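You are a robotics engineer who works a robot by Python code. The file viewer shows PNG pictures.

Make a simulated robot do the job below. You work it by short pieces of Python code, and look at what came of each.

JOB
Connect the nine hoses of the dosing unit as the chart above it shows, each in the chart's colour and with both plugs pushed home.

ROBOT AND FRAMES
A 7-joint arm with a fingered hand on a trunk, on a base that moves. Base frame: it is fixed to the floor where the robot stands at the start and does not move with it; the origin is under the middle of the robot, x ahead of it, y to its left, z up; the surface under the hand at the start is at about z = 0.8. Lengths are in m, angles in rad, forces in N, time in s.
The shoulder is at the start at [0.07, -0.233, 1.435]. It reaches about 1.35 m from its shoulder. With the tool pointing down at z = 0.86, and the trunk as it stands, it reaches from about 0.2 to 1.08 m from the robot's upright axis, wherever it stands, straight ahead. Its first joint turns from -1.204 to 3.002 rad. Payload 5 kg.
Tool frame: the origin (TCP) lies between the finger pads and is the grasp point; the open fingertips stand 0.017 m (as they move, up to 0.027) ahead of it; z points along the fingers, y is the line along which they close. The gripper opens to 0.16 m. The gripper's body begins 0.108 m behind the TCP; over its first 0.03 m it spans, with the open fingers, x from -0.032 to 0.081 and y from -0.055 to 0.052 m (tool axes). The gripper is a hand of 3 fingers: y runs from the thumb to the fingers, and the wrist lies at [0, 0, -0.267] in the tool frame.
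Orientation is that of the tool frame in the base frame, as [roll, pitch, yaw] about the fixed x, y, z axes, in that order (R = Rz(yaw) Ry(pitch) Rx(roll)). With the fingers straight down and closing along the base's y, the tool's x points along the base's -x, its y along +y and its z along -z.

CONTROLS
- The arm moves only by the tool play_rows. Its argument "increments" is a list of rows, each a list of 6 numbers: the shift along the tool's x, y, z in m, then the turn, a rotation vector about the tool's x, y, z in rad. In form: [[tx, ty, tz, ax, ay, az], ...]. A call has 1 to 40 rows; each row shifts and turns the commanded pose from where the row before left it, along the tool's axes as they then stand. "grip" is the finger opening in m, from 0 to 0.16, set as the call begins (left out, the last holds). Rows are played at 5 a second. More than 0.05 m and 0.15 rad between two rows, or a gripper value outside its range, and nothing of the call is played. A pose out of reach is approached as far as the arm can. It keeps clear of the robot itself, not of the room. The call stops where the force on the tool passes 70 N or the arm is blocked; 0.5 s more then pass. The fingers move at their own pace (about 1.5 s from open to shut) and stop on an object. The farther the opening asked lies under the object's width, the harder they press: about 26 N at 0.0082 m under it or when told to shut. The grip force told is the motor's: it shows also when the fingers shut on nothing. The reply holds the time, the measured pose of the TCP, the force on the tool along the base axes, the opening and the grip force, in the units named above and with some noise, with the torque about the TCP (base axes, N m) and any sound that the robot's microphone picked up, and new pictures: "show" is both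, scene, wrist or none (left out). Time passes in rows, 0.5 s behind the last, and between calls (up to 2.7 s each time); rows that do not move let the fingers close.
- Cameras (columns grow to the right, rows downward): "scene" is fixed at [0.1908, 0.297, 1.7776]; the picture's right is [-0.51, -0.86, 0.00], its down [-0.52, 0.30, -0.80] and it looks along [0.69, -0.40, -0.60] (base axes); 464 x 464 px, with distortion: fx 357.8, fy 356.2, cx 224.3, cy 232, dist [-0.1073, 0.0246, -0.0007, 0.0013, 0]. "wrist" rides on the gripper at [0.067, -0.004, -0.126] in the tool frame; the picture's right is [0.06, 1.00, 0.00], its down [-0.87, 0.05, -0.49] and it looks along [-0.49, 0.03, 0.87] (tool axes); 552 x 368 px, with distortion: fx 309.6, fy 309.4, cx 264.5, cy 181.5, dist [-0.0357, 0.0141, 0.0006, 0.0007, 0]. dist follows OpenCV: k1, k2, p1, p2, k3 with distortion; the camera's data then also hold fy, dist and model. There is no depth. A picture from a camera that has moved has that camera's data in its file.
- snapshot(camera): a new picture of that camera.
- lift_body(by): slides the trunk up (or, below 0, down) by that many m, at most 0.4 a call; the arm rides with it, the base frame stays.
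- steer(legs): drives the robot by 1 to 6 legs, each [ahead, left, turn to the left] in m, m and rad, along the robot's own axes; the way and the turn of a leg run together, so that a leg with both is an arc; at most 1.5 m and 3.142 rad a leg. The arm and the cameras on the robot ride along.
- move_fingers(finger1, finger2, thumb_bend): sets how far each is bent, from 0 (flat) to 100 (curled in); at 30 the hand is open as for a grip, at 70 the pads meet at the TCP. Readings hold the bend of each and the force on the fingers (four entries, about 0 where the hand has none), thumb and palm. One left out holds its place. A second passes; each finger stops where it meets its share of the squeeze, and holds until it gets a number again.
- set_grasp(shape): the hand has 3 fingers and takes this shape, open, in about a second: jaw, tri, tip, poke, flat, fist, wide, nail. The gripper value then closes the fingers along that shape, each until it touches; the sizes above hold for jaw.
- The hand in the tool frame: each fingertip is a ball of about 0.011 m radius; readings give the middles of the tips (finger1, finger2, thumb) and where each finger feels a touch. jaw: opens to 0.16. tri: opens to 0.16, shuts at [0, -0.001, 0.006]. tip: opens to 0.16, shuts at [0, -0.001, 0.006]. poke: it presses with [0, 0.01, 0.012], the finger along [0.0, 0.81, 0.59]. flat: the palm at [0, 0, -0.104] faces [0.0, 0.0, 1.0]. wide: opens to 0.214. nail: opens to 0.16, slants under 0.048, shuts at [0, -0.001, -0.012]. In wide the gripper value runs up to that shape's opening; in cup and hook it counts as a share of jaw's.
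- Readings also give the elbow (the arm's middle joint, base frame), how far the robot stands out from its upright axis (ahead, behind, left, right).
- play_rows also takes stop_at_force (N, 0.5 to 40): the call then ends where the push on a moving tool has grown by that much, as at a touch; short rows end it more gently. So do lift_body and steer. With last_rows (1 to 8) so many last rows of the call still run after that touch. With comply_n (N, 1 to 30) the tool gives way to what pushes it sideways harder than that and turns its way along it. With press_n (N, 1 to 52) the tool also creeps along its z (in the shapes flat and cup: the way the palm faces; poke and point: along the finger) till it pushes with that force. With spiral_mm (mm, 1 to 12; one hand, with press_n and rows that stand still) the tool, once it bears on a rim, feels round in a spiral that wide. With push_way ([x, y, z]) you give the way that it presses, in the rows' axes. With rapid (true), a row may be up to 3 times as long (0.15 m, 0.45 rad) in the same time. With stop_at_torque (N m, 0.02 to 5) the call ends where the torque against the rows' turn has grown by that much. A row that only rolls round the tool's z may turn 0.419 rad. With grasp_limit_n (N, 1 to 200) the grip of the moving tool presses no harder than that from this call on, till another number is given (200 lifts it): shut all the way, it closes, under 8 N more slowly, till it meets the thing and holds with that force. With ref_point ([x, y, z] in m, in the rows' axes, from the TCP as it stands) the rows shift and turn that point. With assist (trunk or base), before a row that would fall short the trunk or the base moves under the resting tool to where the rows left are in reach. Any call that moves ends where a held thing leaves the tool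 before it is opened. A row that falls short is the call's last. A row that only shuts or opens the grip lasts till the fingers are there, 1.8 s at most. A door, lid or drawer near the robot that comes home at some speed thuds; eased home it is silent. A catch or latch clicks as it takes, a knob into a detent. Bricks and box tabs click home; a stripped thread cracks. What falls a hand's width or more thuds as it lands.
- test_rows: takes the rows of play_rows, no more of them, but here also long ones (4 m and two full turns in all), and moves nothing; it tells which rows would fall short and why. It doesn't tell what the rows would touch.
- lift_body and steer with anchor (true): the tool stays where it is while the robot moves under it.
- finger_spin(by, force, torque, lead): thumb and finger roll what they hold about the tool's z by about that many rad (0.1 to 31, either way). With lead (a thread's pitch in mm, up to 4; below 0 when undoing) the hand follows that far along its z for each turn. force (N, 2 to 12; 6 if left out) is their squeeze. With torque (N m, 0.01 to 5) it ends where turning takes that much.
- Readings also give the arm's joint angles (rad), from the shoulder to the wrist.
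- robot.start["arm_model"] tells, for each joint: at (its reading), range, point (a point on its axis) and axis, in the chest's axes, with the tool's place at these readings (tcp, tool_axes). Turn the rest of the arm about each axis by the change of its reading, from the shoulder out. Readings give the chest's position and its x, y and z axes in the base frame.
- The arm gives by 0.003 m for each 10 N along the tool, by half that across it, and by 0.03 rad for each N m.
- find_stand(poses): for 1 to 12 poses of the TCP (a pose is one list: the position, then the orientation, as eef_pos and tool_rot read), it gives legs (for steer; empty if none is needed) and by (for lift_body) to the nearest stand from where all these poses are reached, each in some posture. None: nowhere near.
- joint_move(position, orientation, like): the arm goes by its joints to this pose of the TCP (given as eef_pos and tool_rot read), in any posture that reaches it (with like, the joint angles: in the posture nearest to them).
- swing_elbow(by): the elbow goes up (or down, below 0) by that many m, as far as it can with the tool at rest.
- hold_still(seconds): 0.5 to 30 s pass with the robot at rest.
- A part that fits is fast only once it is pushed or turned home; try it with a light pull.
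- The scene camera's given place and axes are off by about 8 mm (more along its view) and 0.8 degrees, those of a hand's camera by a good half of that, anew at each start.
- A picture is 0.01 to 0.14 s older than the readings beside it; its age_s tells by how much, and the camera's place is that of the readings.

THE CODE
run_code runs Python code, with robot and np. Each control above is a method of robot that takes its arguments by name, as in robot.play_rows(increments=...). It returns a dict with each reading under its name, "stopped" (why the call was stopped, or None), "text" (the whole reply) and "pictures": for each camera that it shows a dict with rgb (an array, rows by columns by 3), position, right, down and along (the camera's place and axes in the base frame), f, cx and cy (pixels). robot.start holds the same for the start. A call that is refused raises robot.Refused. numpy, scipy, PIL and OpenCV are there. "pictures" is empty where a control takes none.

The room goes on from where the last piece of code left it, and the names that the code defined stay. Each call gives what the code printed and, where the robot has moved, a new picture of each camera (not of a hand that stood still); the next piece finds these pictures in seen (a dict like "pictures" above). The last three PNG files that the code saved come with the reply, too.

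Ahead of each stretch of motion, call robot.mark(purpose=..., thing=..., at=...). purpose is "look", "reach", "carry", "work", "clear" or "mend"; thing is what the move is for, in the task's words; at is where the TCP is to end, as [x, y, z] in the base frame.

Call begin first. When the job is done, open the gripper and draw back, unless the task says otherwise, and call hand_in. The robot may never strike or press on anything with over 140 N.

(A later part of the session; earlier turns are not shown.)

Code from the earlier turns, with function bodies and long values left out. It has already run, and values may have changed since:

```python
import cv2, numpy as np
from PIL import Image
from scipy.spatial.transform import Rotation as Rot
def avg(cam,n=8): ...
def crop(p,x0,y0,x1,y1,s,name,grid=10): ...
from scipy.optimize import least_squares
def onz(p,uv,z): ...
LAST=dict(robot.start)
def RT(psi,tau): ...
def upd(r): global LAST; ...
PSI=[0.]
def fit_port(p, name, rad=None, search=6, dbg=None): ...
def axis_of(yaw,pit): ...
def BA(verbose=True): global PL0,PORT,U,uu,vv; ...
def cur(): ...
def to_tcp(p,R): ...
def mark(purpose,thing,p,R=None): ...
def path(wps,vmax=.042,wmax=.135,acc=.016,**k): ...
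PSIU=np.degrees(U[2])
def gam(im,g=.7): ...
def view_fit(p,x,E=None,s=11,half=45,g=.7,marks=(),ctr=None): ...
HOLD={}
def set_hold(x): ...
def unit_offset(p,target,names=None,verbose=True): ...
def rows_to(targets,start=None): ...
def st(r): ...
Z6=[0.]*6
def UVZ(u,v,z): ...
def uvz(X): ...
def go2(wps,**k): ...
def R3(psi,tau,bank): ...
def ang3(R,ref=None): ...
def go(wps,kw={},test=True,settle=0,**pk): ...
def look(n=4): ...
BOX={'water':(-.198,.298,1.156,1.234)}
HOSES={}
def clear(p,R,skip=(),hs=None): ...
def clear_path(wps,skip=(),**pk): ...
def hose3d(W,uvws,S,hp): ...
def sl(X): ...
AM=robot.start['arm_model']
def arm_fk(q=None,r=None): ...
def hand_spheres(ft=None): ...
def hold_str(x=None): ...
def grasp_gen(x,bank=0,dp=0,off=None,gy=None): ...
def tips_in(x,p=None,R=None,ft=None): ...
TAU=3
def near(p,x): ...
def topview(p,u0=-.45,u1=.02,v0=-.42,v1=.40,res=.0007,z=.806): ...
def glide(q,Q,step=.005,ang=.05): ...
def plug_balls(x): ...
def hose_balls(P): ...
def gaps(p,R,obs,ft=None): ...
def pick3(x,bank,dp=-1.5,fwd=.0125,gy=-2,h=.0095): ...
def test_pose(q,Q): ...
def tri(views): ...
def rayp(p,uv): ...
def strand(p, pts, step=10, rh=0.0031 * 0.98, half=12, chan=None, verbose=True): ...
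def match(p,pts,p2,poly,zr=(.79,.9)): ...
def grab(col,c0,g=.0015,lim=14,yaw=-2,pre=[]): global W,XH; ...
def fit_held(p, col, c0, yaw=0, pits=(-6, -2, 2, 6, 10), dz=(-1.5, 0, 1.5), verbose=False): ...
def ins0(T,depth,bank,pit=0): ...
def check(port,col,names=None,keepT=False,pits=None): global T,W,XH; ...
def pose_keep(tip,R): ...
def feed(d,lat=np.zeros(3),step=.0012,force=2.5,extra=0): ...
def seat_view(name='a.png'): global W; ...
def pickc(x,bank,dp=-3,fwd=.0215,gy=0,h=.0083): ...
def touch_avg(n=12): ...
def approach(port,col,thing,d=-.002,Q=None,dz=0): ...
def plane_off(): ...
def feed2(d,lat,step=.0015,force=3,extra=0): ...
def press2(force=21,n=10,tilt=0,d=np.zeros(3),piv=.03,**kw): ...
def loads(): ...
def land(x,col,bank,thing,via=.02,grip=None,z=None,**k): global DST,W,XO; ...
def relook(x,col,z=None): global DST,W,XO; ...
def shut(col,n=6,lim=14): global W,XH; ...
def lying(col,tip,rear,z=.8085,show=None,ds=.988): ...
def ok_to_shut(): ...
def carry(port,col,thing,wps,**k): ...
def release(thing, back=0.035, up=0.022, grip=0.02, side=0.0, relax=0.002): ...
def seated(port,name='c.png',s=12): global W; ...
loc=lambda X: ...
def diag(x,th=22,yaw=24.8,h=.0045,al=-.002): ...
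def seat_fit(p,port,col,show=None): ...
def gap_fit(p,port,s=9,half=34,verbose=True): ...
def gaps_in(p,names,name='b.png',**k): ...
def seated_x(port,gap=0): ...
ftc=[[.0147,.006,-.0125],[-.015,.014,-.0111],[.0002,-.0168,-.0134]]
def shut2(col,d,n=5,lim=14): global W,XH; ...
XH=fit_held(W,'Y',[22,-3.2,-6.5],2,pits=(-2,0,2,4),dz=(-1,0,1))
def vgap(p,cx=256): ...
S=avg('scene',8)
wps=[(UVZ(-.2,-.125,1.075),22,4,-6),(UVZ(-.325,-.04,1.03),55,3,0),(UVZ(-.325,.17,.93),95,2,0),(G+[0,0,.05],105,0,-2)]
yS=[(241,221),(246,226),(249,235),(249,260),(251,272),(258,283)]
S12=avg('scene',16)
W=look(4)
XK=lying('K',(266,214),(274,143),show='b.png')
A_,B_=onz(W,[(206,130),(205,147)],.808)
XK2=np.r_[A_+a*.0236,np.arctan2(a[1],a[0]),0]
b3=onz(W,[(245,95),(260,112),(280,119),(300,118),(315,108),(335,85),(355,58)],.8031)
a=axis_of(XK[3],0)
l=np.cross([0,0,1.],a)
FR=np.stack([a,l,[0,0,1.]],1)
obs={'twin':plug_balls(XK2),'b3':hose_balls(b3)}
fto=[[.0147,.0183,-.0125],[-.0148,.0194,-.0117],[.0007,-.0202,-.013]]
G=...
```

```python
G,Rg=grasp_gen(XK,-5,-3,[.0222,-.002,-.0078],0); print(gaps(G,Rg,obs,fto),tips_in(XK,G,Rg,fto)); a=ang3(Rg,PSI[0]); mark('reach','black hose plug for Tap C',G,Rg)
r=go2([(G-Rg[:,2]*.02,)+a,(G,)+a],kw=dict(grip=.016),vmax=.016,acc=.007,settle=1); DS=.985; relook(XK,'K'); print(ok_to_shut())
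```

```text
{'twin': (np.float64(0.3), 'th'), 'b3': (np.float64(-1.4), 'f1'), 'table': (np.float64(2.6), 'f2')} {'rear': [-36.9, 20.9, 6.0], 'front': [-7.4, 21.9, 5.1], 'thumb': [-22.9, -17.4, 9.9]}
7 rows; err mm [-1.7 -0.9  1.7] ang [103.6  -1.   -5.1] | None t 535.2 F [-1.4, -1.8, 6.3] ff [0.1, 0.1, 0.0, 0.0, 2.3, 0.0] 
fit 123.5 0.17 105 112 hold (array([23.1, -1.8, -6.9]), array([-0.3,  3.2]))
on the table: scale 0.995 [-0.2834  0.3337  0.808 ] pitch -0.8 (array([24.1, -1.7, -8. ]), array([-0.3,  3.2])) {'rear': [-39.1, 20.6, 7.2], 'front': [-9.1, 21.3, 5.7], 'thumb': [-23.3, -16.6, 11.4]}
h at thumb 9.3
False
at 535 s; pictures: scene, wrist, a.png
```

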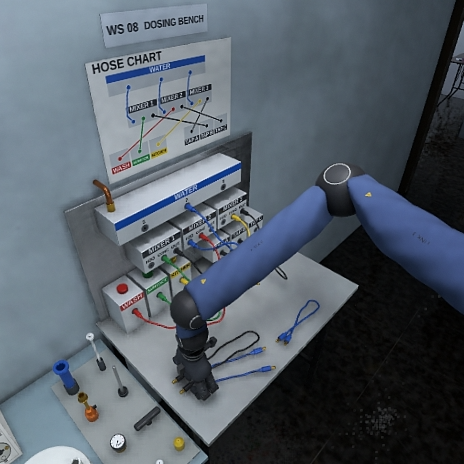

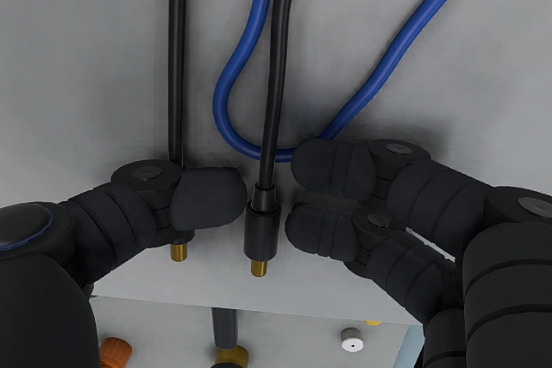

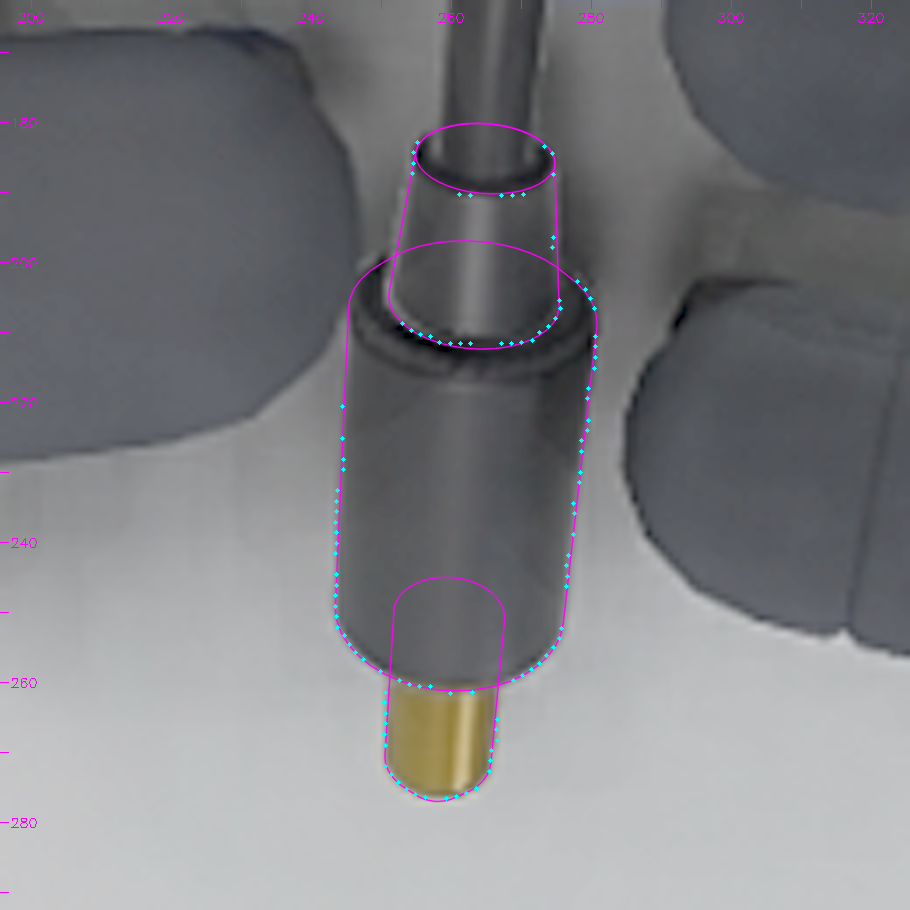

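```python
G,Rg=grasp_gen(XO,-3.5,-4.3,[.0226,-.0016,-.0058],0); p,R=cur(); print(((G-p)@(R@RT(0,TAU).T)*1000).round(1),tips_in(XO,G,Rg))
r=upd(robot.play_rows(increments=[Z6]+rows_to(glide(G,Rg,step=.0015))+[Z6],grip=.009)); st(r); relook(XO,'K'); ok=ok_to_shut()
if ok: DS=DST-.008; shut('K',n=5)
```

```text
[ 1.2 -0.2 -3.4] {'rear': [-38.0, 20.2, 4.5], 'front': [-8.0, 20.8, 2.5], 'thumb': [-22.4, -17.2, 7.4]}
None | t 537.3 F(u,v,z) [-1.1 -2.5  7.5] mean None ff [0.1, 2.0, 0.0, 0.1, 5.6, 0.0] []
fit 15.0 0.24 15 19 hold (array([24.5, -0.7, -6.5]), array([3.2, 7.2]))
on the table: scale 0.971 [-0.2819  0.3325  0.8083] pitch 2.4 (array([23.2, -0.8, -4.9]), array([3.2, 7.2])) {'rear': [-35.6, 16.0, 9.5], 'front': [-6.8, 14.6, 5.0], 'thumb': [-22.9, -10.9, 10.7]}
h at thumb 7.8
None | t 538.8 F(u,v,z) [ 0.2 -0.6  8.4] mean [-0.24, -2.21, 8.52] ff [0.0, 8.5, 0.0, 0.0, 17.6, 0.0] []
[[0.0141, 0.01, -0.0136], [-0.0149, 0.013, -0.0118], [-0.0002, -0.0132, -0.0132]] 0.0033 14.4 [None, [-0.0126, 0.0041, -0.0061], [-0.0056, -0.0044, -0.0045]]
fit 70.5 0.15 55 60 hold (array([21.1, -3.4, -3.5]), array([-5.3,  4.4]))
at 539 s; pictures: scene, wrist, a.png
```

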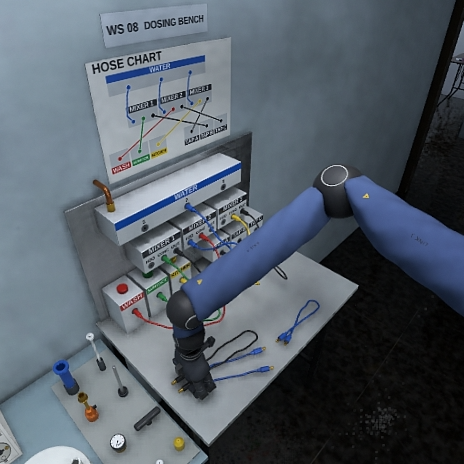

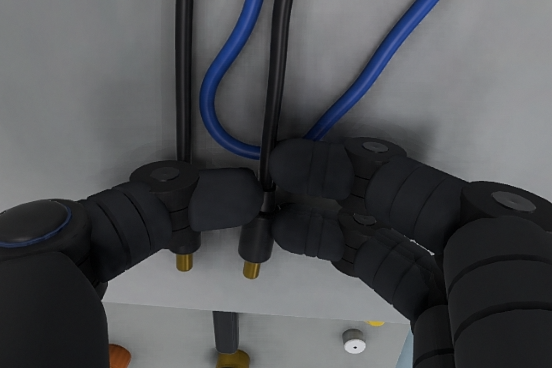

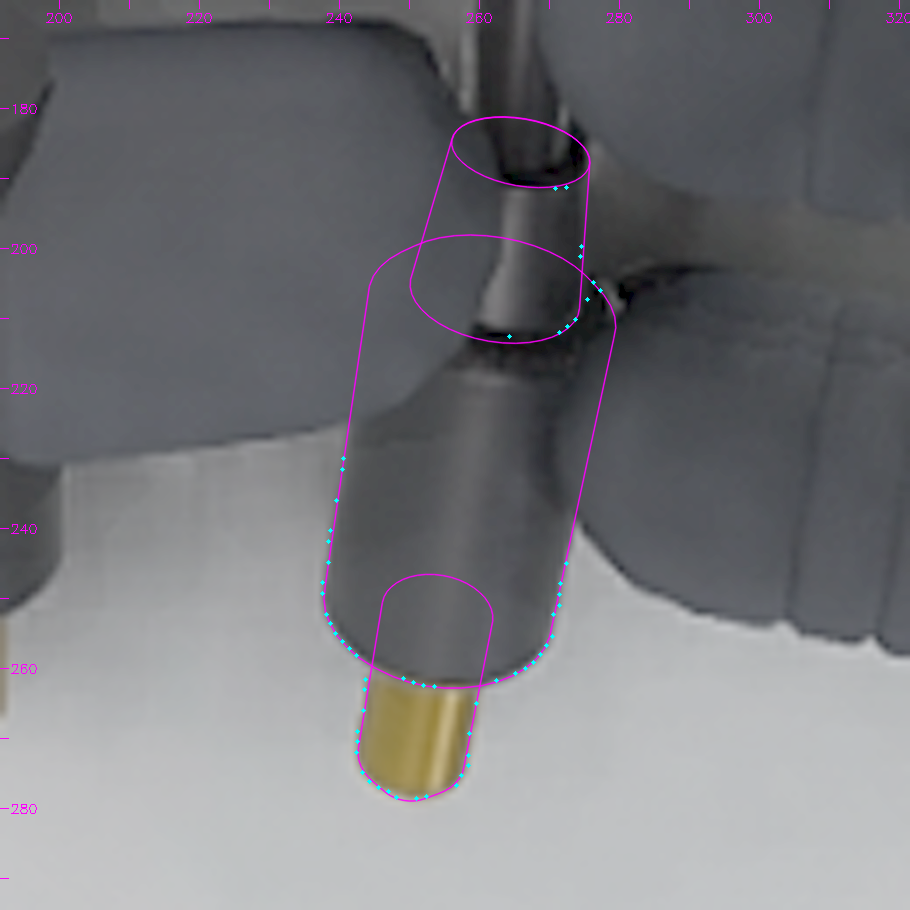

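```python
DS=.985; set_hold(near(W,XH[0])); print(hold_str()); HS=hand_spheres(); T=PORT['TC']+[0,0,.001]-vv*.0004; print(BOX)
for b in(-5,0,5):
  for pt_ in(1.5,4):
    q,Q=ins0(T,.0157,b,pt_); print(b,pt_,np.round(ang3(Q,15),1),clear(q,Q))
HC=dict(HOLD); HOLD['a']=RT(0,TAU).T@axis_of(*np.radians([1,4.]))
q,Q=ins0(T,-.010,0,2); a=ang3(Q,15); p,R=cur(); a0=ang3(R,PSI[0])
wps=[(p+[0,0,.06]-uu*.005,102,0,-3),(UVZ(-.315,.17,.97),70,2,0),(UVZ(-.315,-.1,.99),25,2,0),(UVZ(-.30,-.42,.97),15,2,0),(UVZ(-.16,-.33,.91),)+a,(q-uu*.03,)+a,(q,)+a]
print(clear_path(wps)); rows,poses=path(wps,vmax=.038); print(len(rows),robot.test_rows(increments=rows)['text'][:300])
```

```text
(array([23.2, -3.3, -5.9]), array([-5.3,  4.4]))
{'water': (-0.198, 0.298, 1.156, 1.234), 'M1': (0.084, 0.236, 1.008, 1.093), 'M2': (-0.076, 0.076, 1.008, 1.093), 'M3': (-0.236, -0.084, 1.008, 1.093), 'WASH': (0.255, 0.345, 0.8, 0.944), 'SURF': (0.15500000000000003, 0.245, 0.8, 0.944), 'KIT': (0.05500000000000001, 0.14500000000000002, 0.8, 0.944), 'TA': (-0.14600000000000002, -0.054000000000000006, 0.861, 0.945), 'TB': (-0.246, -0.15400000000000003, 0.861, 0.945), 'TC': (-0.346, -0.254, 0.861, 0.945)}
-5 1.5 [21.  -0.4 -5.1] {'table': (82, 'f2'), 'unit': (10, 'f2-TB'), 'plugs': (17, 'palm-M3O'), 'blue': (275, 'wrist'), 'K2': (41, 'f2'), 'grn': (365, 'f1'), 'K1': (20, 'palm'), 'red': (229, 'palm'), 'yel': (69, 'palm')}
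-5 4 [21.   2.1 -5.3] {'table': (81, 'f2'), 'unit': (12, 'f2-TC'), 'plugs': (19, 'palm-M3O'), 'blue': (275, 'wrist'), 'K2': (39, 'f2'), 'grn': (364, 'f1'), 'K1': (21, 'palm'), 'red': (229, 'palm'), 'yel': (70, 'palm')}
0 1.5 [21.   0.  -0.1] {'table': (84, 'f2'), 'unit': (11, 'f2-TB'), 'plugs': (27, 'palm-M3O'), 'blue': (284, 'f2'), 'K2': (46, 'f2'), 'grn': (370, 'f1'), 'K1': (31, 'palm'), 'red': (236, 'f2'), 'yel': (80, 'palm')}
0 4 [21.   2.5 -0.4] {'table': (82, 'th'), 'unit': (12, 'f2-TC'), 'plugs': (29, 'palm-M3O'), 'blue': (284, 'f2'), 'K2': (44, 'f2'), 'grn': (369, 'f1'), 'K1': (31, 'palm'), 'red': (237, 'f2'), 'yel': (81, 'palm')}
5 1.5 [21.   0.5  4.8] {'table': (83, 'th'), 'unit': (11, 'f2-TB'), 'plugs': (38, 'palm-M3O'), 'blue': (287, 'f2'), 'K2': (50, 'f2'), 'grn': (375, 'f1'), 'K1': (42, 'palm'), 'red': (239, 'f2'), 'yel': (91, 'palm')}
5 4 [21.   3.   4.6] {'table': (81, 'th'), 'unit': (12, 'f2-TC'), 'plugs': (39, 'palm-M3O'), 'blue': (287, 'f2'), 'K2': (49, 'f2'), 'grn': (374, 'f1'), 'K1': (42, 'palm'), 'red': (239, 'f2'), 'yel': (92, 'palm')}
(29, {'table': (13, 'f2', 0), 'unit': (31, 'f2-TB', 28), 'plugs': (30, 'palm-M3O', 28), 'blue': (38, 'palm', 8), 'K2': (44, 'f2', 28), 'grn': (108, 'th', 4), 'K1': (30, 'palm', 28), 'red': (104, 'th', 0), 'yel': (79, 'palm', 28)})
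31 would fall short: row 30, 31 (row 30: joint 3 at its end (1 is at the shoulder); short by 0.01 m and 0.0 rad; another posture of the arm reaches the last pose; with assist the robot looks for a place from which the rows are in reach)
fingertips at the last pose, as now bent (base frame): [[1.068, -0
at 539 s; pictures: scene, wrist
```

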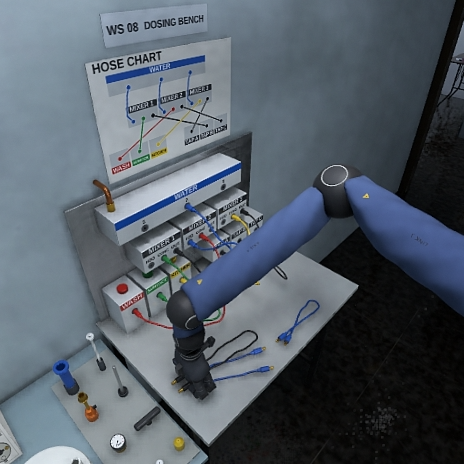

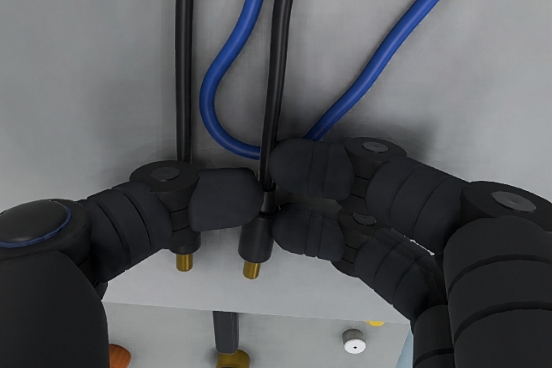

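```python
for b,pt_ in[(0,2),(0,4),(-4,3),(-7,3),(-7,5),(4,3)]:
    q,Q=ins0(T,-.010,b,pt_); a=ang3(Q,15)
    wps=[(p+[0,0,.06]-uu*.005,102,0,-3),(UVZ(-.315,.17,.97),70,2,0),(UVZ(-.315,-.1,.99),25,2,0),(UVZ(-.30,-.42,.97),15,2,0),(UVZ(-.16,-.33,.91),)+a,(q-uu*.03,)+a,(q,)+a]
    rows,poses=path(wps,vmax=.038); ex=rows_to([(q+uu*.008*i,Q) for i in range(1,5)],start=(q,Q)); t=robot.test_rows(increments=rows+ex)['text']; print(b,pt_,len(rows),t[:260].split('\n')[0])
print(LAST['joint angles'],LAST['elbow'],LAST['trunk travel left (down, up)'] if 'trunk travel left (down, up)' in LAST else [k for k in LAST if 'trunk' in k])
```

```text
0 2 31 would fall short: row 30, 31, 32, 33, 34, 35 (row 30: joint 3 at its end (1 is at the shoulder); short by 0.01 m and 0.0 rad; another posture of the arm reaches the last pose; with assist the robot looks for a place from which the rows are in reach)
0 4 31 would fall short: row 32, 33, 34, 35 (row 32: joint 3 at its end (1 is at the shoulder); short by 0.007 m and 0.0 rad; another posture of the arm reaches the last pose; with assist the robot looks for a place from which the rows are in reach)
-4 3 31 would fall short: row 32, 33, 34, 35 (row 32: joint 3 at its end (1 is at the shoulder); short by 0.01 m and 0.0 rad; another posture of the arm reaches the last pose; with assist the robot looks for a place from which the rows are in reach)
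-7 3 31 would fall short: row 32, 33, 34, 35 (row 32: joint 3 at its end (1 is at the shoulder); short by 0.006 m and 0.0 rad; another posture of the arm reaches the last pose; with assist the robot looks for a place from which the rows are in reach)
-7 5 31 would fall short: row 34, 35 (row 34: joint 3 at its end (1 is at the shoulder); short by 0.009 m and 0.0 rad; another posture of the arm reaches the last pose; with assist the robot looks for a place from which the rows are in reach)
4 3 31 would fall short: row 30, 31, 32, 33, 34, 35 (row 30: joint 3 at its end (1 is at the shoulder); short by 0.01 m and 0.0 rad; another posture of the arm reaches the last pose; with assist the robot looks for a place from which the rows are in reach)
[1.648, 0.094, -2.126, 1.667, -1.031, -0.051, -0.244] [0.6316, -0.2563, 1.3867] [-0.756, 0.184]
at 539 s; pictures: scene, wrist
```

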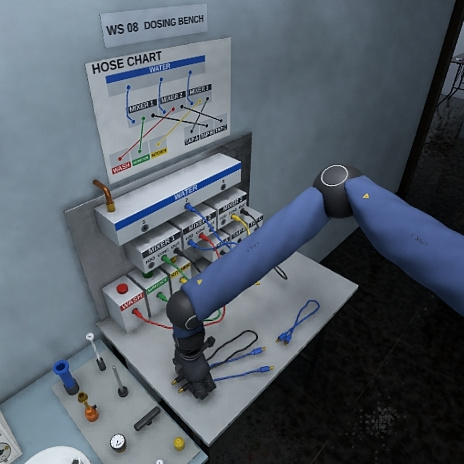

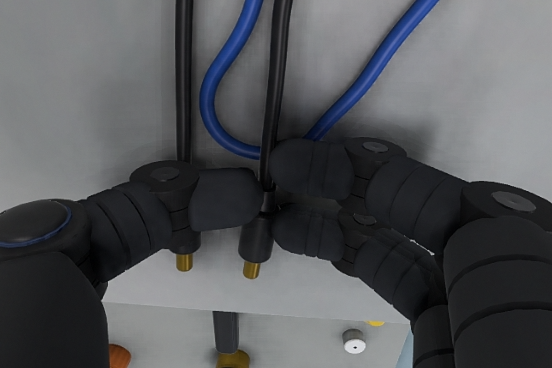

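```python
q,Q=ins0(T,-.010,0,2); a=ang3(Q,15)
for sh in[(0,0,.05),(0,0,.1),(0,0,.16),(-.04,0,0),(-.06,0,0),(-.05,.04,0)]:
    sh=np.array(sh); wps=[(p+[0,0,.06]-uu*.005,102,0,-3),(UVZ(-.315,.17,.97)+sh,70,2,0),(UVZ(-.315,-.1,.99)+sh,25,2,0),(UVZ(-.30,-.42,.97)+sh,15,2,0),(UVZ(-.16,-.33,.91)+sh,)+a,(q-uu*.03+sh,)+a,(q+sh,)+a]
    rows,poses=path(wps,vmax=.04); ex=rows_to([(q+sh+uu*.008*i,Q) for i in range(1,6)],start=(q+sh,Q)); t=robot.test_rows(increments=rows+ex)['text']; print(sh,len(rows),t[:160].split('\n')[0])
q1,Q1=ins0(T,.02,0,2); pt,Rt=to_tcp(q1,Q1); print(robot.find_stand(poses=[list(map(float,np.r_[pt,Rot.from_matrix(Rt).as_euler('xyz')]))])['text'][:300])
```

```text
[0.   0.   0.05] 30 would fall short: row 29, 30, 31, 32, 33, 34, 35 (row 29: joint 3 at its end (1 is at the shoulder); short by 0.006 m and 0.0 rad; another posture of the arm re
[0.  0.  0.1] 31 would fall short: row 30, 31, 32, 33, 34, 35, 36 (row 30: joint 3 at its end (1 is at the shoulder); short by 0.007 m and 0.0 rad; another posture of the arm re
[0.   0.   0.16] 33 would fall short: row 32, 33, 34, 35, 36, 37, 38 (row 32: joint 3 at its end (1 is at the shoulder); short by 0.01 m and 0.0 rad; another posture of the arm rea
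[-0.04  0.    0.  ] 30 would fall short: row 34, 35 (row 34: joint 3 at its end (1 is at the shoulder); short by 0.006 m and 0.0 rad; another posture of the arm reaches the last pose;
[-0.06  0.    0.  ] 30 every row is in reach
[-0.05  0.04  0.  ] 29 every row is in reach
legs: [[0.225, 0.0, 0.0]]
by: 0.0
at 539 s; pictures: scene, wrist
```

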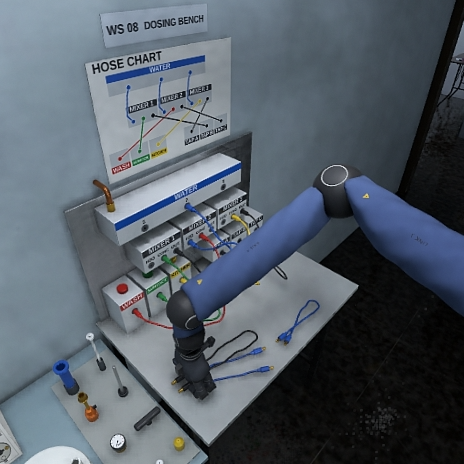

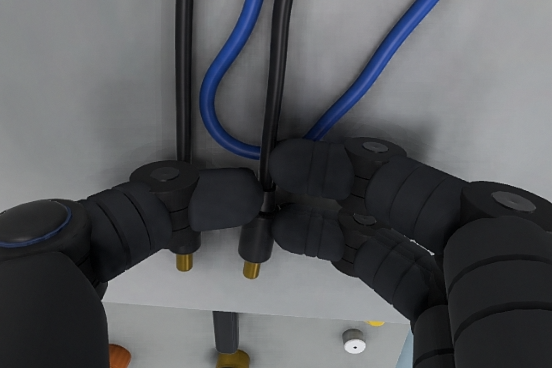

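```python
RG=np.array(AM['range'])
def ik(pt,Rt,q0,fix):
    q0=np.array(q0,float); free=[i for i in range(7) if i not in fix]
    def f(z):
        q=q0.copy(); q[free]=z
        for i,v in fix.items(): q[i]=v
        P_,R_=arm_fk(q); return np.r_[(P_[-1]-pt)*1000,Rot.from_matrix(R_.T@Rt).as_rotvec()*300]
    s=least_squares(f,q0[free]); q=q0.copy(); q[free]=s.x
    for i,v in fix.items(): q[i]=v
    return q,np.linalg.norm(s.fun)
q0=[1.639,0.262,-2.208,0.817,-1.026,0.45,0.443]
for q3 in(-2.56,-2.4,-2.2,-2.0,-1.8,-1.6):
    qq,e=ik(pt,Rt,q0,{2:q3}); print(q3,qq.round(2),round(e,1),'ok' if ((qq>RG[:,0])&(qq<RG[:,1])).all() else 'out',arm_fk(qq)[0][3].round(2))
print(S['position'],robot.start['pictures']['scene']['position']); print([UVZ(-.434,v,0)[:2].round(2) for v in(-.41,0,.39)])
```

```text
-2.56 [ 1.51  0.19 -2.56  0.28 -0.95  0.89  0.21] 26.7 ok [ 0.62 -0.31  1.3 ]
-2.4 [ 1.51  0.2  -2.4   0.27 -1.06  0.75  0.09] 33.0 ok [ 0.62 -0.32  1.3 ]
-2.2 [ 1.49  0.22 -2.2   0.25 -1.16  0.58 -0.04] 38.7 ok [ 0.62 -0.32  1.3 ]
-2.0 [ 1.48  0.23 -2.    0.22 -1.23  0.4  -0.15] 42.8 ok [ 0.62 -0.33  1.3 ]
-1.8 [ 1.46  0.24 -1.8   0.19 -1.28  0.22 -0.24] 45.5 ok [ 0.62 -0.33  1.3 ]
-1.6 [ 1.45  0.24 -1.6   0.16 -1.31  0.04 -0.33] 47.2 ok [ 0.62 -0.33  1.3 ]
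[0.1908 0.297  1.7776] [0.1908 0.297  1.7776]
[array([ 0.76, -0.63]), array([ 0.65, -0.24]), array([0.54, 0.14])]
at 539 s; pictures: none, as the robot has not moved
```

```python
for z in(.70,.75,.79): print(z,[onz(W,[q],z)[:2].round(2).tolist() for q in[(412,330),(405,360)]])
S=avg('scene',4); crop(S,0,330,260,464,4,'b.png'); print(LAST['stands out'])
sh=np.array([-.11,0,0]); E1=UVZ(-.315,-.385,.965)
wpsA=[(p+[0,0,.06]-uu*.005,102,0,-3),(UVZ(-.315,.17,.97),70,2,0),(UVZ(-.315,-.1,.99),25,2,0),(E1,15,2,0)]
print(clear_path(wpsA),uvz(E1-sh),clear(E1-sh,R3(15,2,0)))
```

```text
0.7 [[0.5, 0.27], [0.48, 0.32]]
0.75 [[0.55, 0.22], [0.54, 0.26]]
0.79 [[0.59, 0.18], [0.58, 0.21]]
[0.787, 0.28, 0.28, 0.338]
(22, {'table': (13, 'f2', 0), 'unit': (208, 'th-WASH', 0), 'plugs': (156, 'th-WASH', 0), 'blue': (38, 'palm', 8), 'K2': (152, 'th', 6), 'grn': (108, 'th', 4), 'K1': (101, 'f2', 15), 'red': (104, 'th', 0), 'yel': (125, 'f2', 12)}) [-0.2091 -0.4148  0.965 ] {'table': (154, 'th'), 'unit': (186, 'f2-TC'), 'plugs': (188, 'f2-M3O'), 'blue': (394, 'f1'), 'K2': (223, 'f2'), 'grn': (476, 'f2'), 'K1': (170, 'f2'), 'red': (363, 'f2'), 'yel': (215, 'f2')}
at 539 s; pictures: b.png
```

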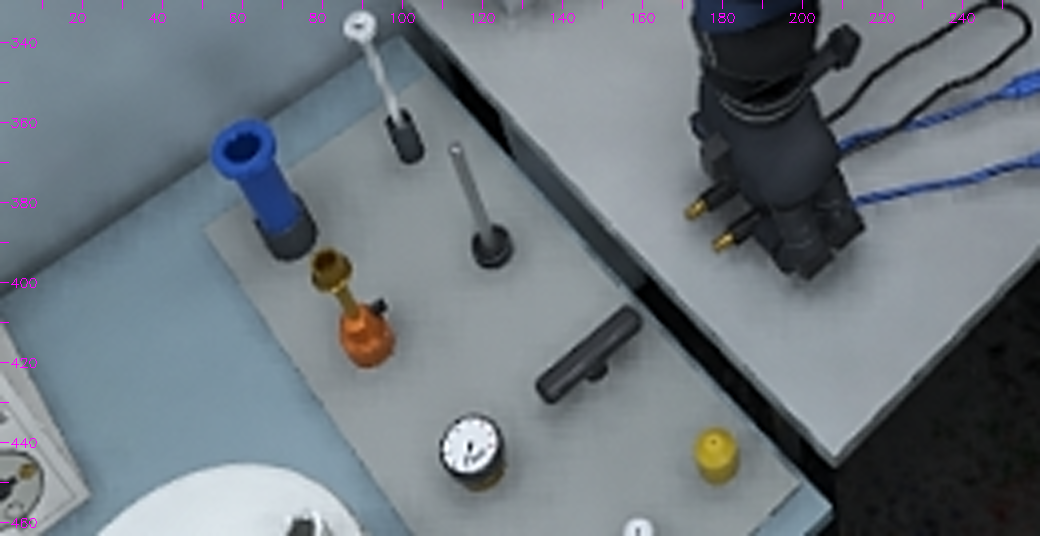

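```python
mark('carry','black hose plug into Tap C',ins0(T,-.01,0,2)[0])
r=go([(p+[0,0,.045]-uu*.004,103,0,-3)],vmax=.02,acc=.01); print(r['fingertips'],r.get('touch'))
W=look(3); XH=fit_held(W,'K',[23,-3,-6],-1,pits=(0,2,4,6),dz=(-1,0,1)); set_hold(near(W,XH[0])); Image.fromarray(view_fit(W,XH[0],XH[1],s=7,half=65,g=.5)).save('a.png')
```

```text
5 rows; err mm [-0.5 -0.9 -1. ] ang [102.9  -0.2  -2.6] | None t 540.0 F [-0.2, 0.4, -1.1] ff [0.0, 5.0, 0.0, 0.1, 8.4, 0.0] 
[[0.015, 0.0105, -0.0123], [-0.0147, 0.0116, -0.0115], [0.0001, -0.0139, -0.0125]] [None, [-0.0128, 0.0055, -0.0073], [-0.0052, -0.0062, -0.0042]]
fit 81.5 0.16 63 66 hold (array([22.6, -3.9, -6. ]), array([-5.8,  3.3]))
at 540 s; pictures: scene, wrist, a.png
```

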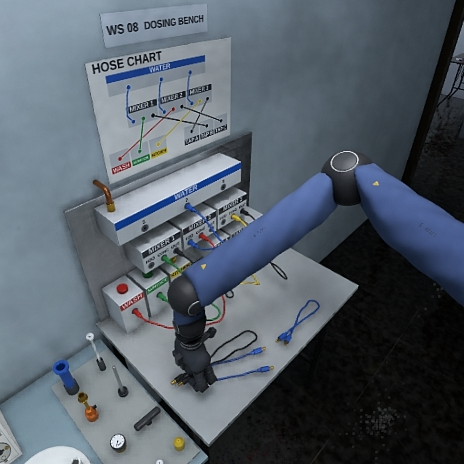

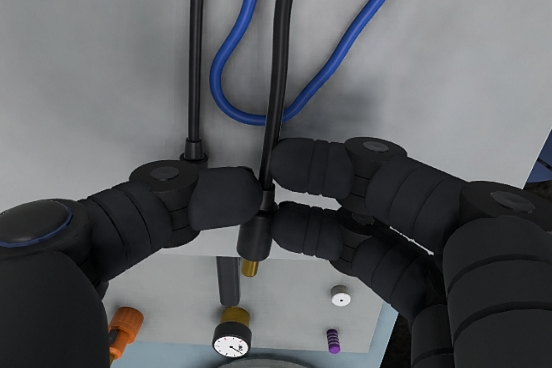

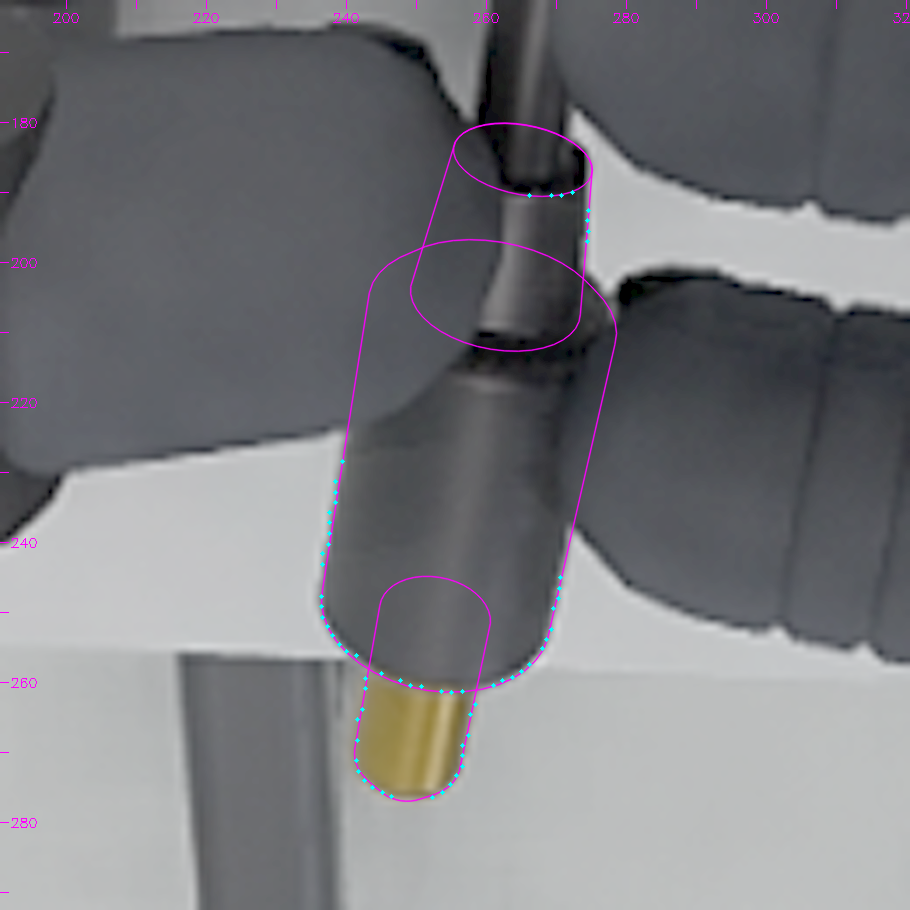

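```python
HS=hand_spheres(); wpsA=[(UVZ(-.315,.17,.97),70,2,0),(UVZ(-.315,-.1,.99),28,2,0),(E1,21,2,0)]
print(clear_path(wpsA)); r=go(wpsA,vmax=.038); print(r['fingertips'])
S=avg('scene',6); Image.fromarray(gam(topview(S),.7)).save('b.png')
```

```text
(21, {'table': (53, 'f2', 0), 'unit': (213, 'th-WASH', 0), 'plugs': (162, 'th-WASH', 0), 'blue': (37, 'palm', 7), 'K2': (151, 'th', 5), 'grn': (105, 'th', 3), 'K1': (102, 'f2', 14), 'red': (109, 'th', 2), 'yel': (125, 'th', 9)})
22 rows; err mm [ 1.7  1.6 -1.2] ang [21.6  2.1 -0.3] | None t 545.4 F [-0.2, -0.1, -0.2] ff [0.1, 9.3, 0.0, 0.0, 14.3, 0.0] 
[[0.0152, 0.0089, -0.0132], [-0.0147, 0.0116, -0.0115], [-0.0002, -0.0136, -0.0137]]
at 546 s; pictures: scene, wrist, b.png
```

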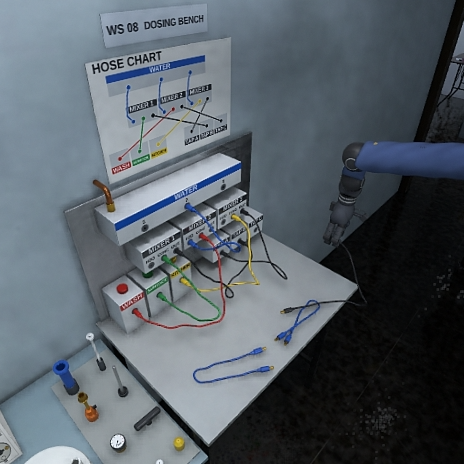

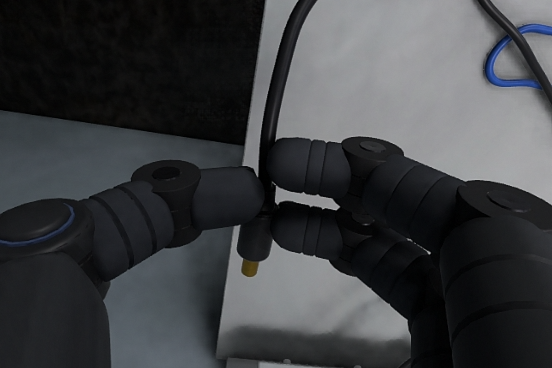

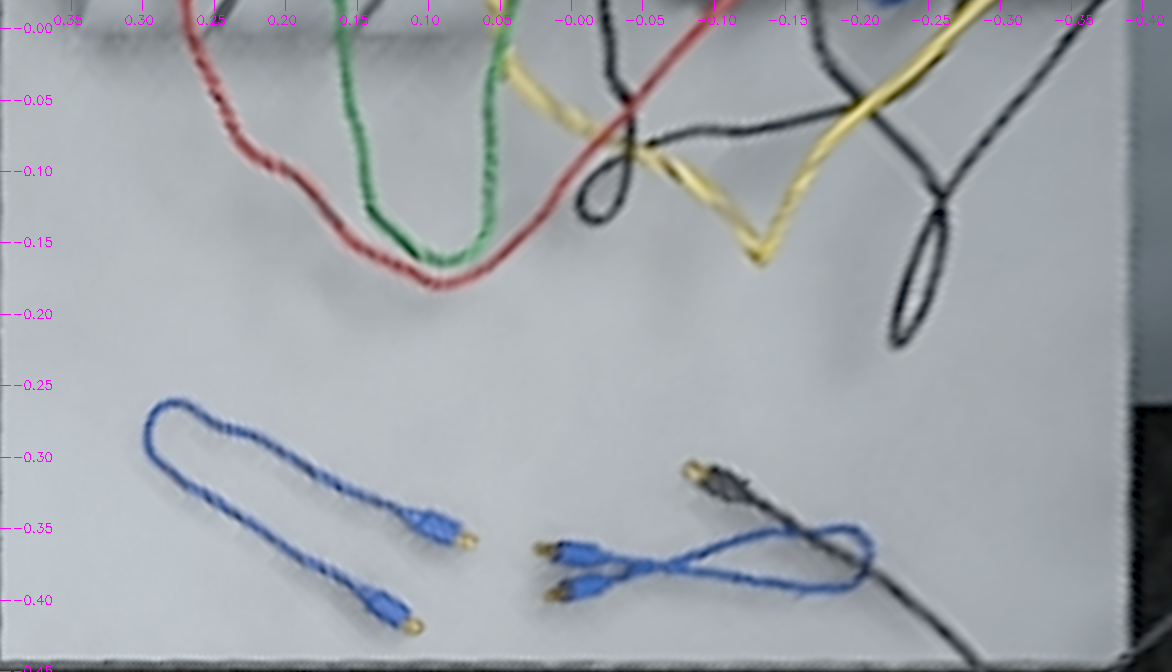

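```python
p,R=cur(); mark('carry','black hose plug into Tap C',p+[.11,0,0],R)
r=upd(robot.steer(legs=[[.11,0,0]])); st(r); print(r['text'][:1200]); print(uvz(cur()[0]),cur()[0]-p,r['pictures']['scene']['position'])
```

```text
None | t 547.9 F(u,v,z) [ 0.5  0.3 -1.2] mean None ff [0.0, 9.5, 0.0, 0.0, 14.2, 0.1] []
time: 547.9
eef_pos: [0.9817, -0.5736, 0.9511]
tool_rot: [-3.138, 0.036, -2.765]
wrist_force: [0.4, 0.4, -1.2]
moment: [-0.02, 0.03, -0.02]
opening: 0.0005
finger_force: 13.9
shape: nail
bend: [75.0, 73.0, 61.0]
finger forces: [0.0, 9.5, 0.0, 0.0, 14.2, 0.1]
fingertips: [[0.0152, 0.0089, -0.0132], [-0.0147, 0.0116, -0.0115], [-0.0002, -0.0136, -0.0137]]
touch: [-, [-0.0129, 0.0045, -0.0062], [-0.0048, -0.0055, -0.0034]]
joint angles: [1.824, 0.88, -2.161, 1.299, -1.192, 0.246, 0.051]
elbow: [0.5571, -0.6457, 1.4419]
trunk travel left (down, up): [-0.758, 0.182]
robot x, y, heading: [0.1094, 0.0013, 0.002]
stands out: [0.915, 0.28, 0.28, 0.748]
chest position: [0.1186, -0.0069, 1.3669]
chest axes: [[1.0, 0.0018, -0.0055], [-0.0017, 1.0, 0.0054], [0.0055, -0.0054, 1.0]]
stops so far: 1
[-0.2017 -0.413   0.9636] [ 0.11490448  0.00208881 -0.00019995] [0.1908 0.297  1.7776]
at 548 s; pictures: scene, wrist
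```

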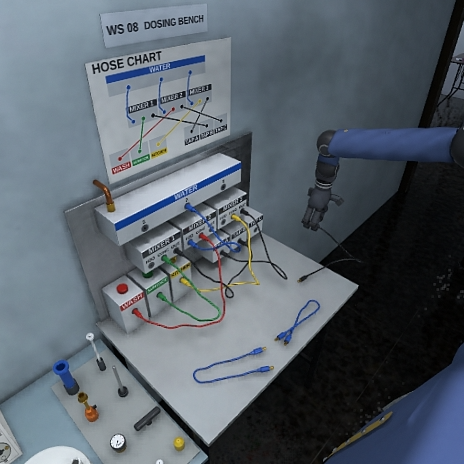

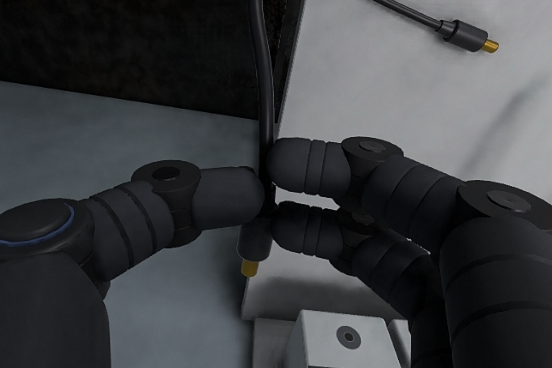

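```python
S=avg('scene',8); Image.fromarray(gam(crop(S,260,180,390,320,8,None),.5)).save('b.png'); W=look(4)
XF=lying('K',(494,47),(441,27),show='a.png')
print(unit_offset(W,'TC',['TC'])); o=fit_port(W,'TC',search=10); print(o)
print([uvz(onz(W,[q],.803)) for q in[(420,17),(385,2)]])
```

```text
K [-0.2677 -0.2711  0.8081] rel 87.6 pitch -1.3 scale 0.978 fit 0.2 24 32
ports [('TC', array([0.9, 1. ]), 1.016, 48)] offset u,v,z [-0.6  0.4  1.4]
[-0.00065319  0.00021154  0.00135905]
(array([347.53358351, 336.34067356]), array([0.86604129, 1.01256867]), np.float64(1.0159521043494255), 48, 0.0898859346177119)
[array([-0.2742, -0.309 ,  0.803 ]), array([-0.2791, -0.3387,  0.803 ])]
at 549 s; pictures: b.png, a.png
```

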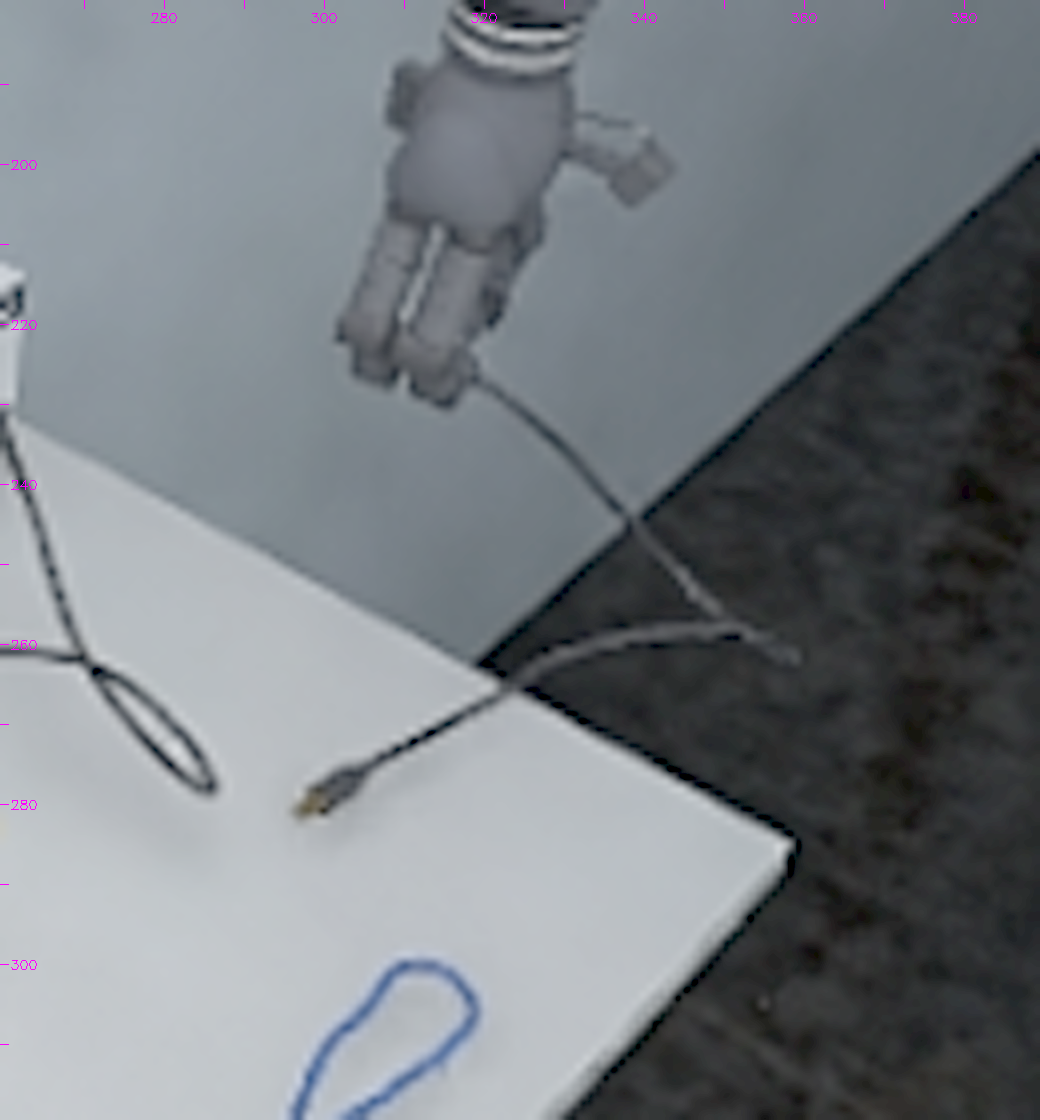

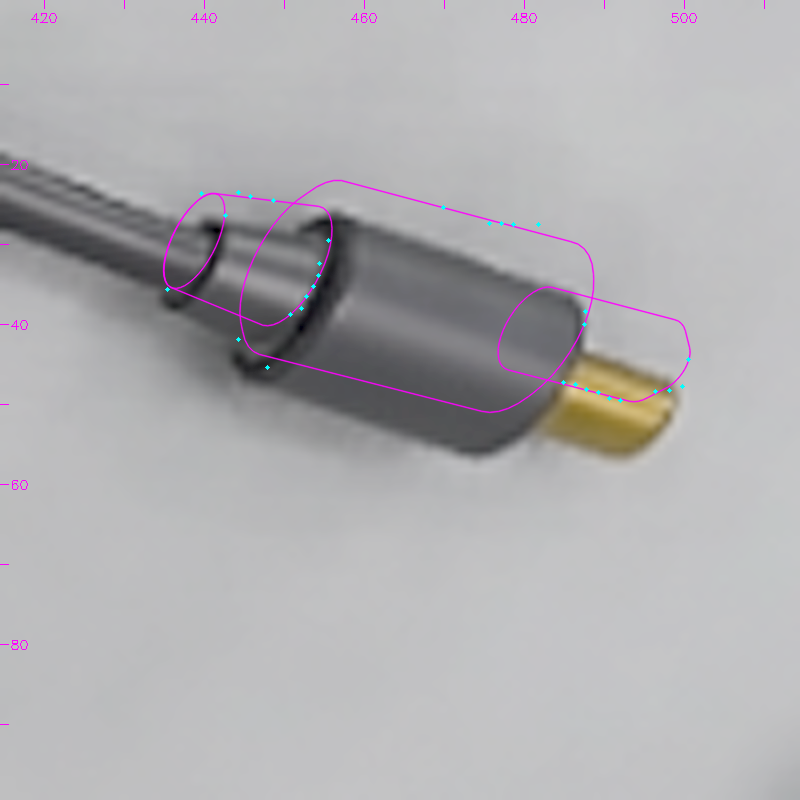

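```python
XH=fit_held(W,'K',[22.6,-3.7,-6],-5,pits=(0,2,4,6),dz=(-1,0,1)); set_hold(near(W,XH[0])); HS=hand_spheres()
T=PORT['TC']+[0,0,.0012]; q,Q=ins0(T,-.010,0,1.5); a=ang3(Q,15); print(a)
wps=[(UVZ(-.13,-.35,.915),)+a,(q-uu*.025,)+a,(q,)+a]
rows,poses=path(wps); ex=rows_to([(q+uu*.008*i,Q) for i in range(1,6)],start=(q,Q)); print(robot.test_rows(increments=rows+ex)['text'][:100])
carry('TC','K','black hose plug into Tap C',wps)
```

```text
fit 76.5 0.14 59 60 hold (array([23.5, -3.6, -6.9]), array([-6.1,  3. ]))
(np.float64(21.84891324127945), np.float64(1.4769909653219706), np.float64(-0.15997510705181828))
every row is in reach
fingertips at the last pose, as now bent (base frame): [[1.105, -0.413, 0.895]
(8, {'table': (84, 'f2', 6), 'unit': (38, 'f2-TC', 7), 'plugs': (33, 'palm-M3O', 7), 'blue': (284, 'f2', 6), 'K2': (48, 'f2', 7), 'grn': (361, 'f1', 5), 'K1': (33, 'palm', 7), 'red': (236, 'f2', 6), 'yel': (82, 'palm', 7)})
9 rows; err mm [-2.6  2.3 -0.3] ang [21.6  1.4 -0.3] | None t 551.5 F [1.0, 0.6, 0.1] ff [0.1, 9.7, 0.2, 0.1, 14.1, 0.0] 
[[0.0152, 0.0089, -0.0132], [-0.0147, 0.0116, -0.0115], [-0.0002, -0.0136, -0.0137]] [None, [-0.0124, 0.0054, -0.0064], [-0.0053, -0.0051, -0.0049]]
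fit 70.0 0.14 51 57 hold (array([23.7, -3.7, -7. ]), array([-6.1,  3.1]))
ports [('TC', array([ 4. , -0.3]), 1.023, 40)] offset u,v,z [-2.2  1.9  1.4]
tip err (array([-9.5,  0.6, -0.6]), array([-0.3,  1.5])) {'rear': [-39.6, 8.5, 8.9], 'front': [-10.1, 14.3, 7.2], 'thumb': [-21.9, -12.3, 9.5]}
forearm [-0.0837 -0.2654  1.2459] [1.651, 0.579, -2.103, 1.035, -1.143, 0.286, 0.133]
at 551 s; pictures: scene, wrist, a.png
```

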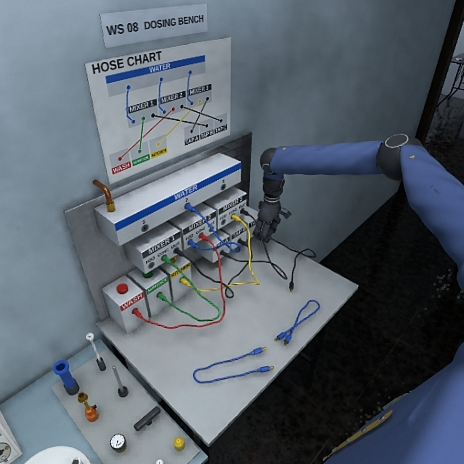

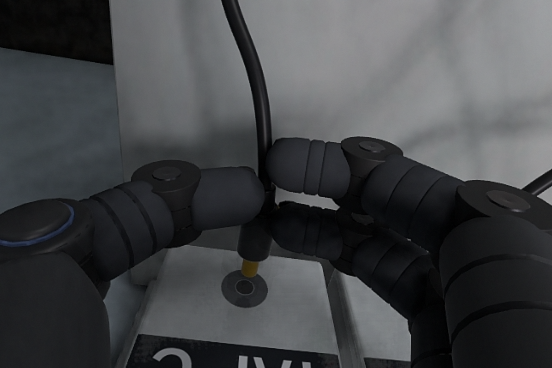

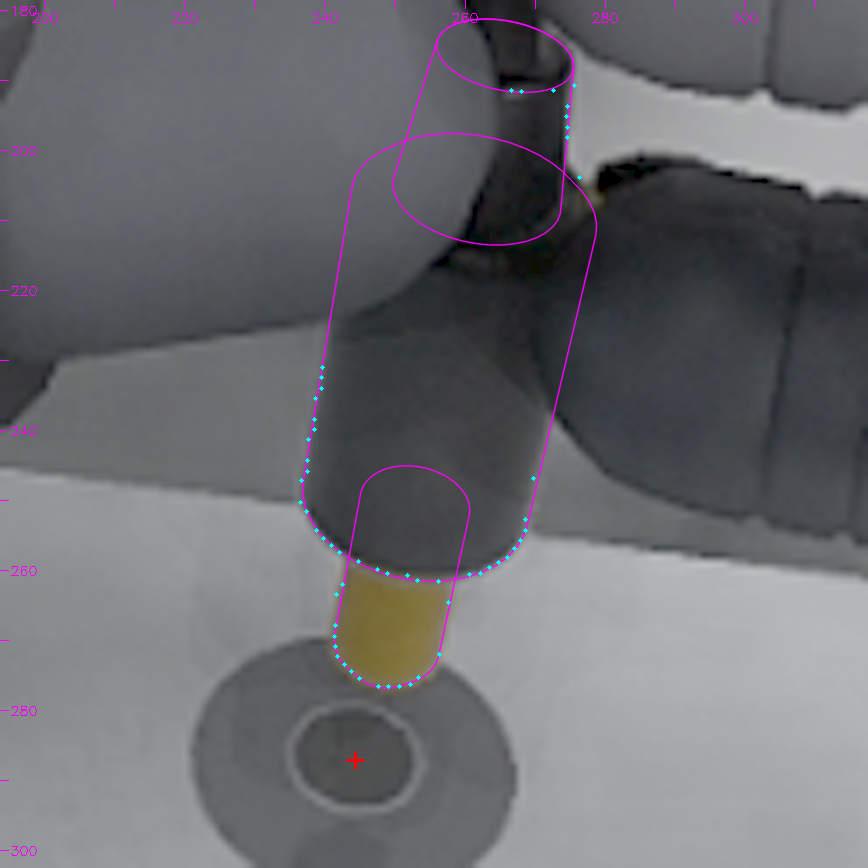

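```python
approach('TC','K','black hose plug into Tap C',d=-.0015,dz=-.0003); e=plane_off()
```

```text
None | t 552.4 F(u,v,z) [ 0.3  0.2 -0.5] mean None ff [0.0, 9.7, 0.1, 0.1, 14.2, 0.0] []
fit 69.5 0.13 54 55 hold (array([24.3, -3.7, -7.6]), array([-6.3,  3.5]))
ports [('TC', array([-0.3, -1.7]), 1.021, 39)] offset u,v,z [-2.1 -0.4  0.8]
tip err (array([-1.7, -0.4,  0. ]), array([-0.4,  2. ])) {'rear': [-40.1, 8.3, 9.9], 'front': [-10.7, 14.3, 7.9], 'thumb': [-22.3, -12.3, 10.3]}
offset if at the face (v,z) [-0.2 -1.9]
at 552 s; pictures: scene, wrist, a.png
```

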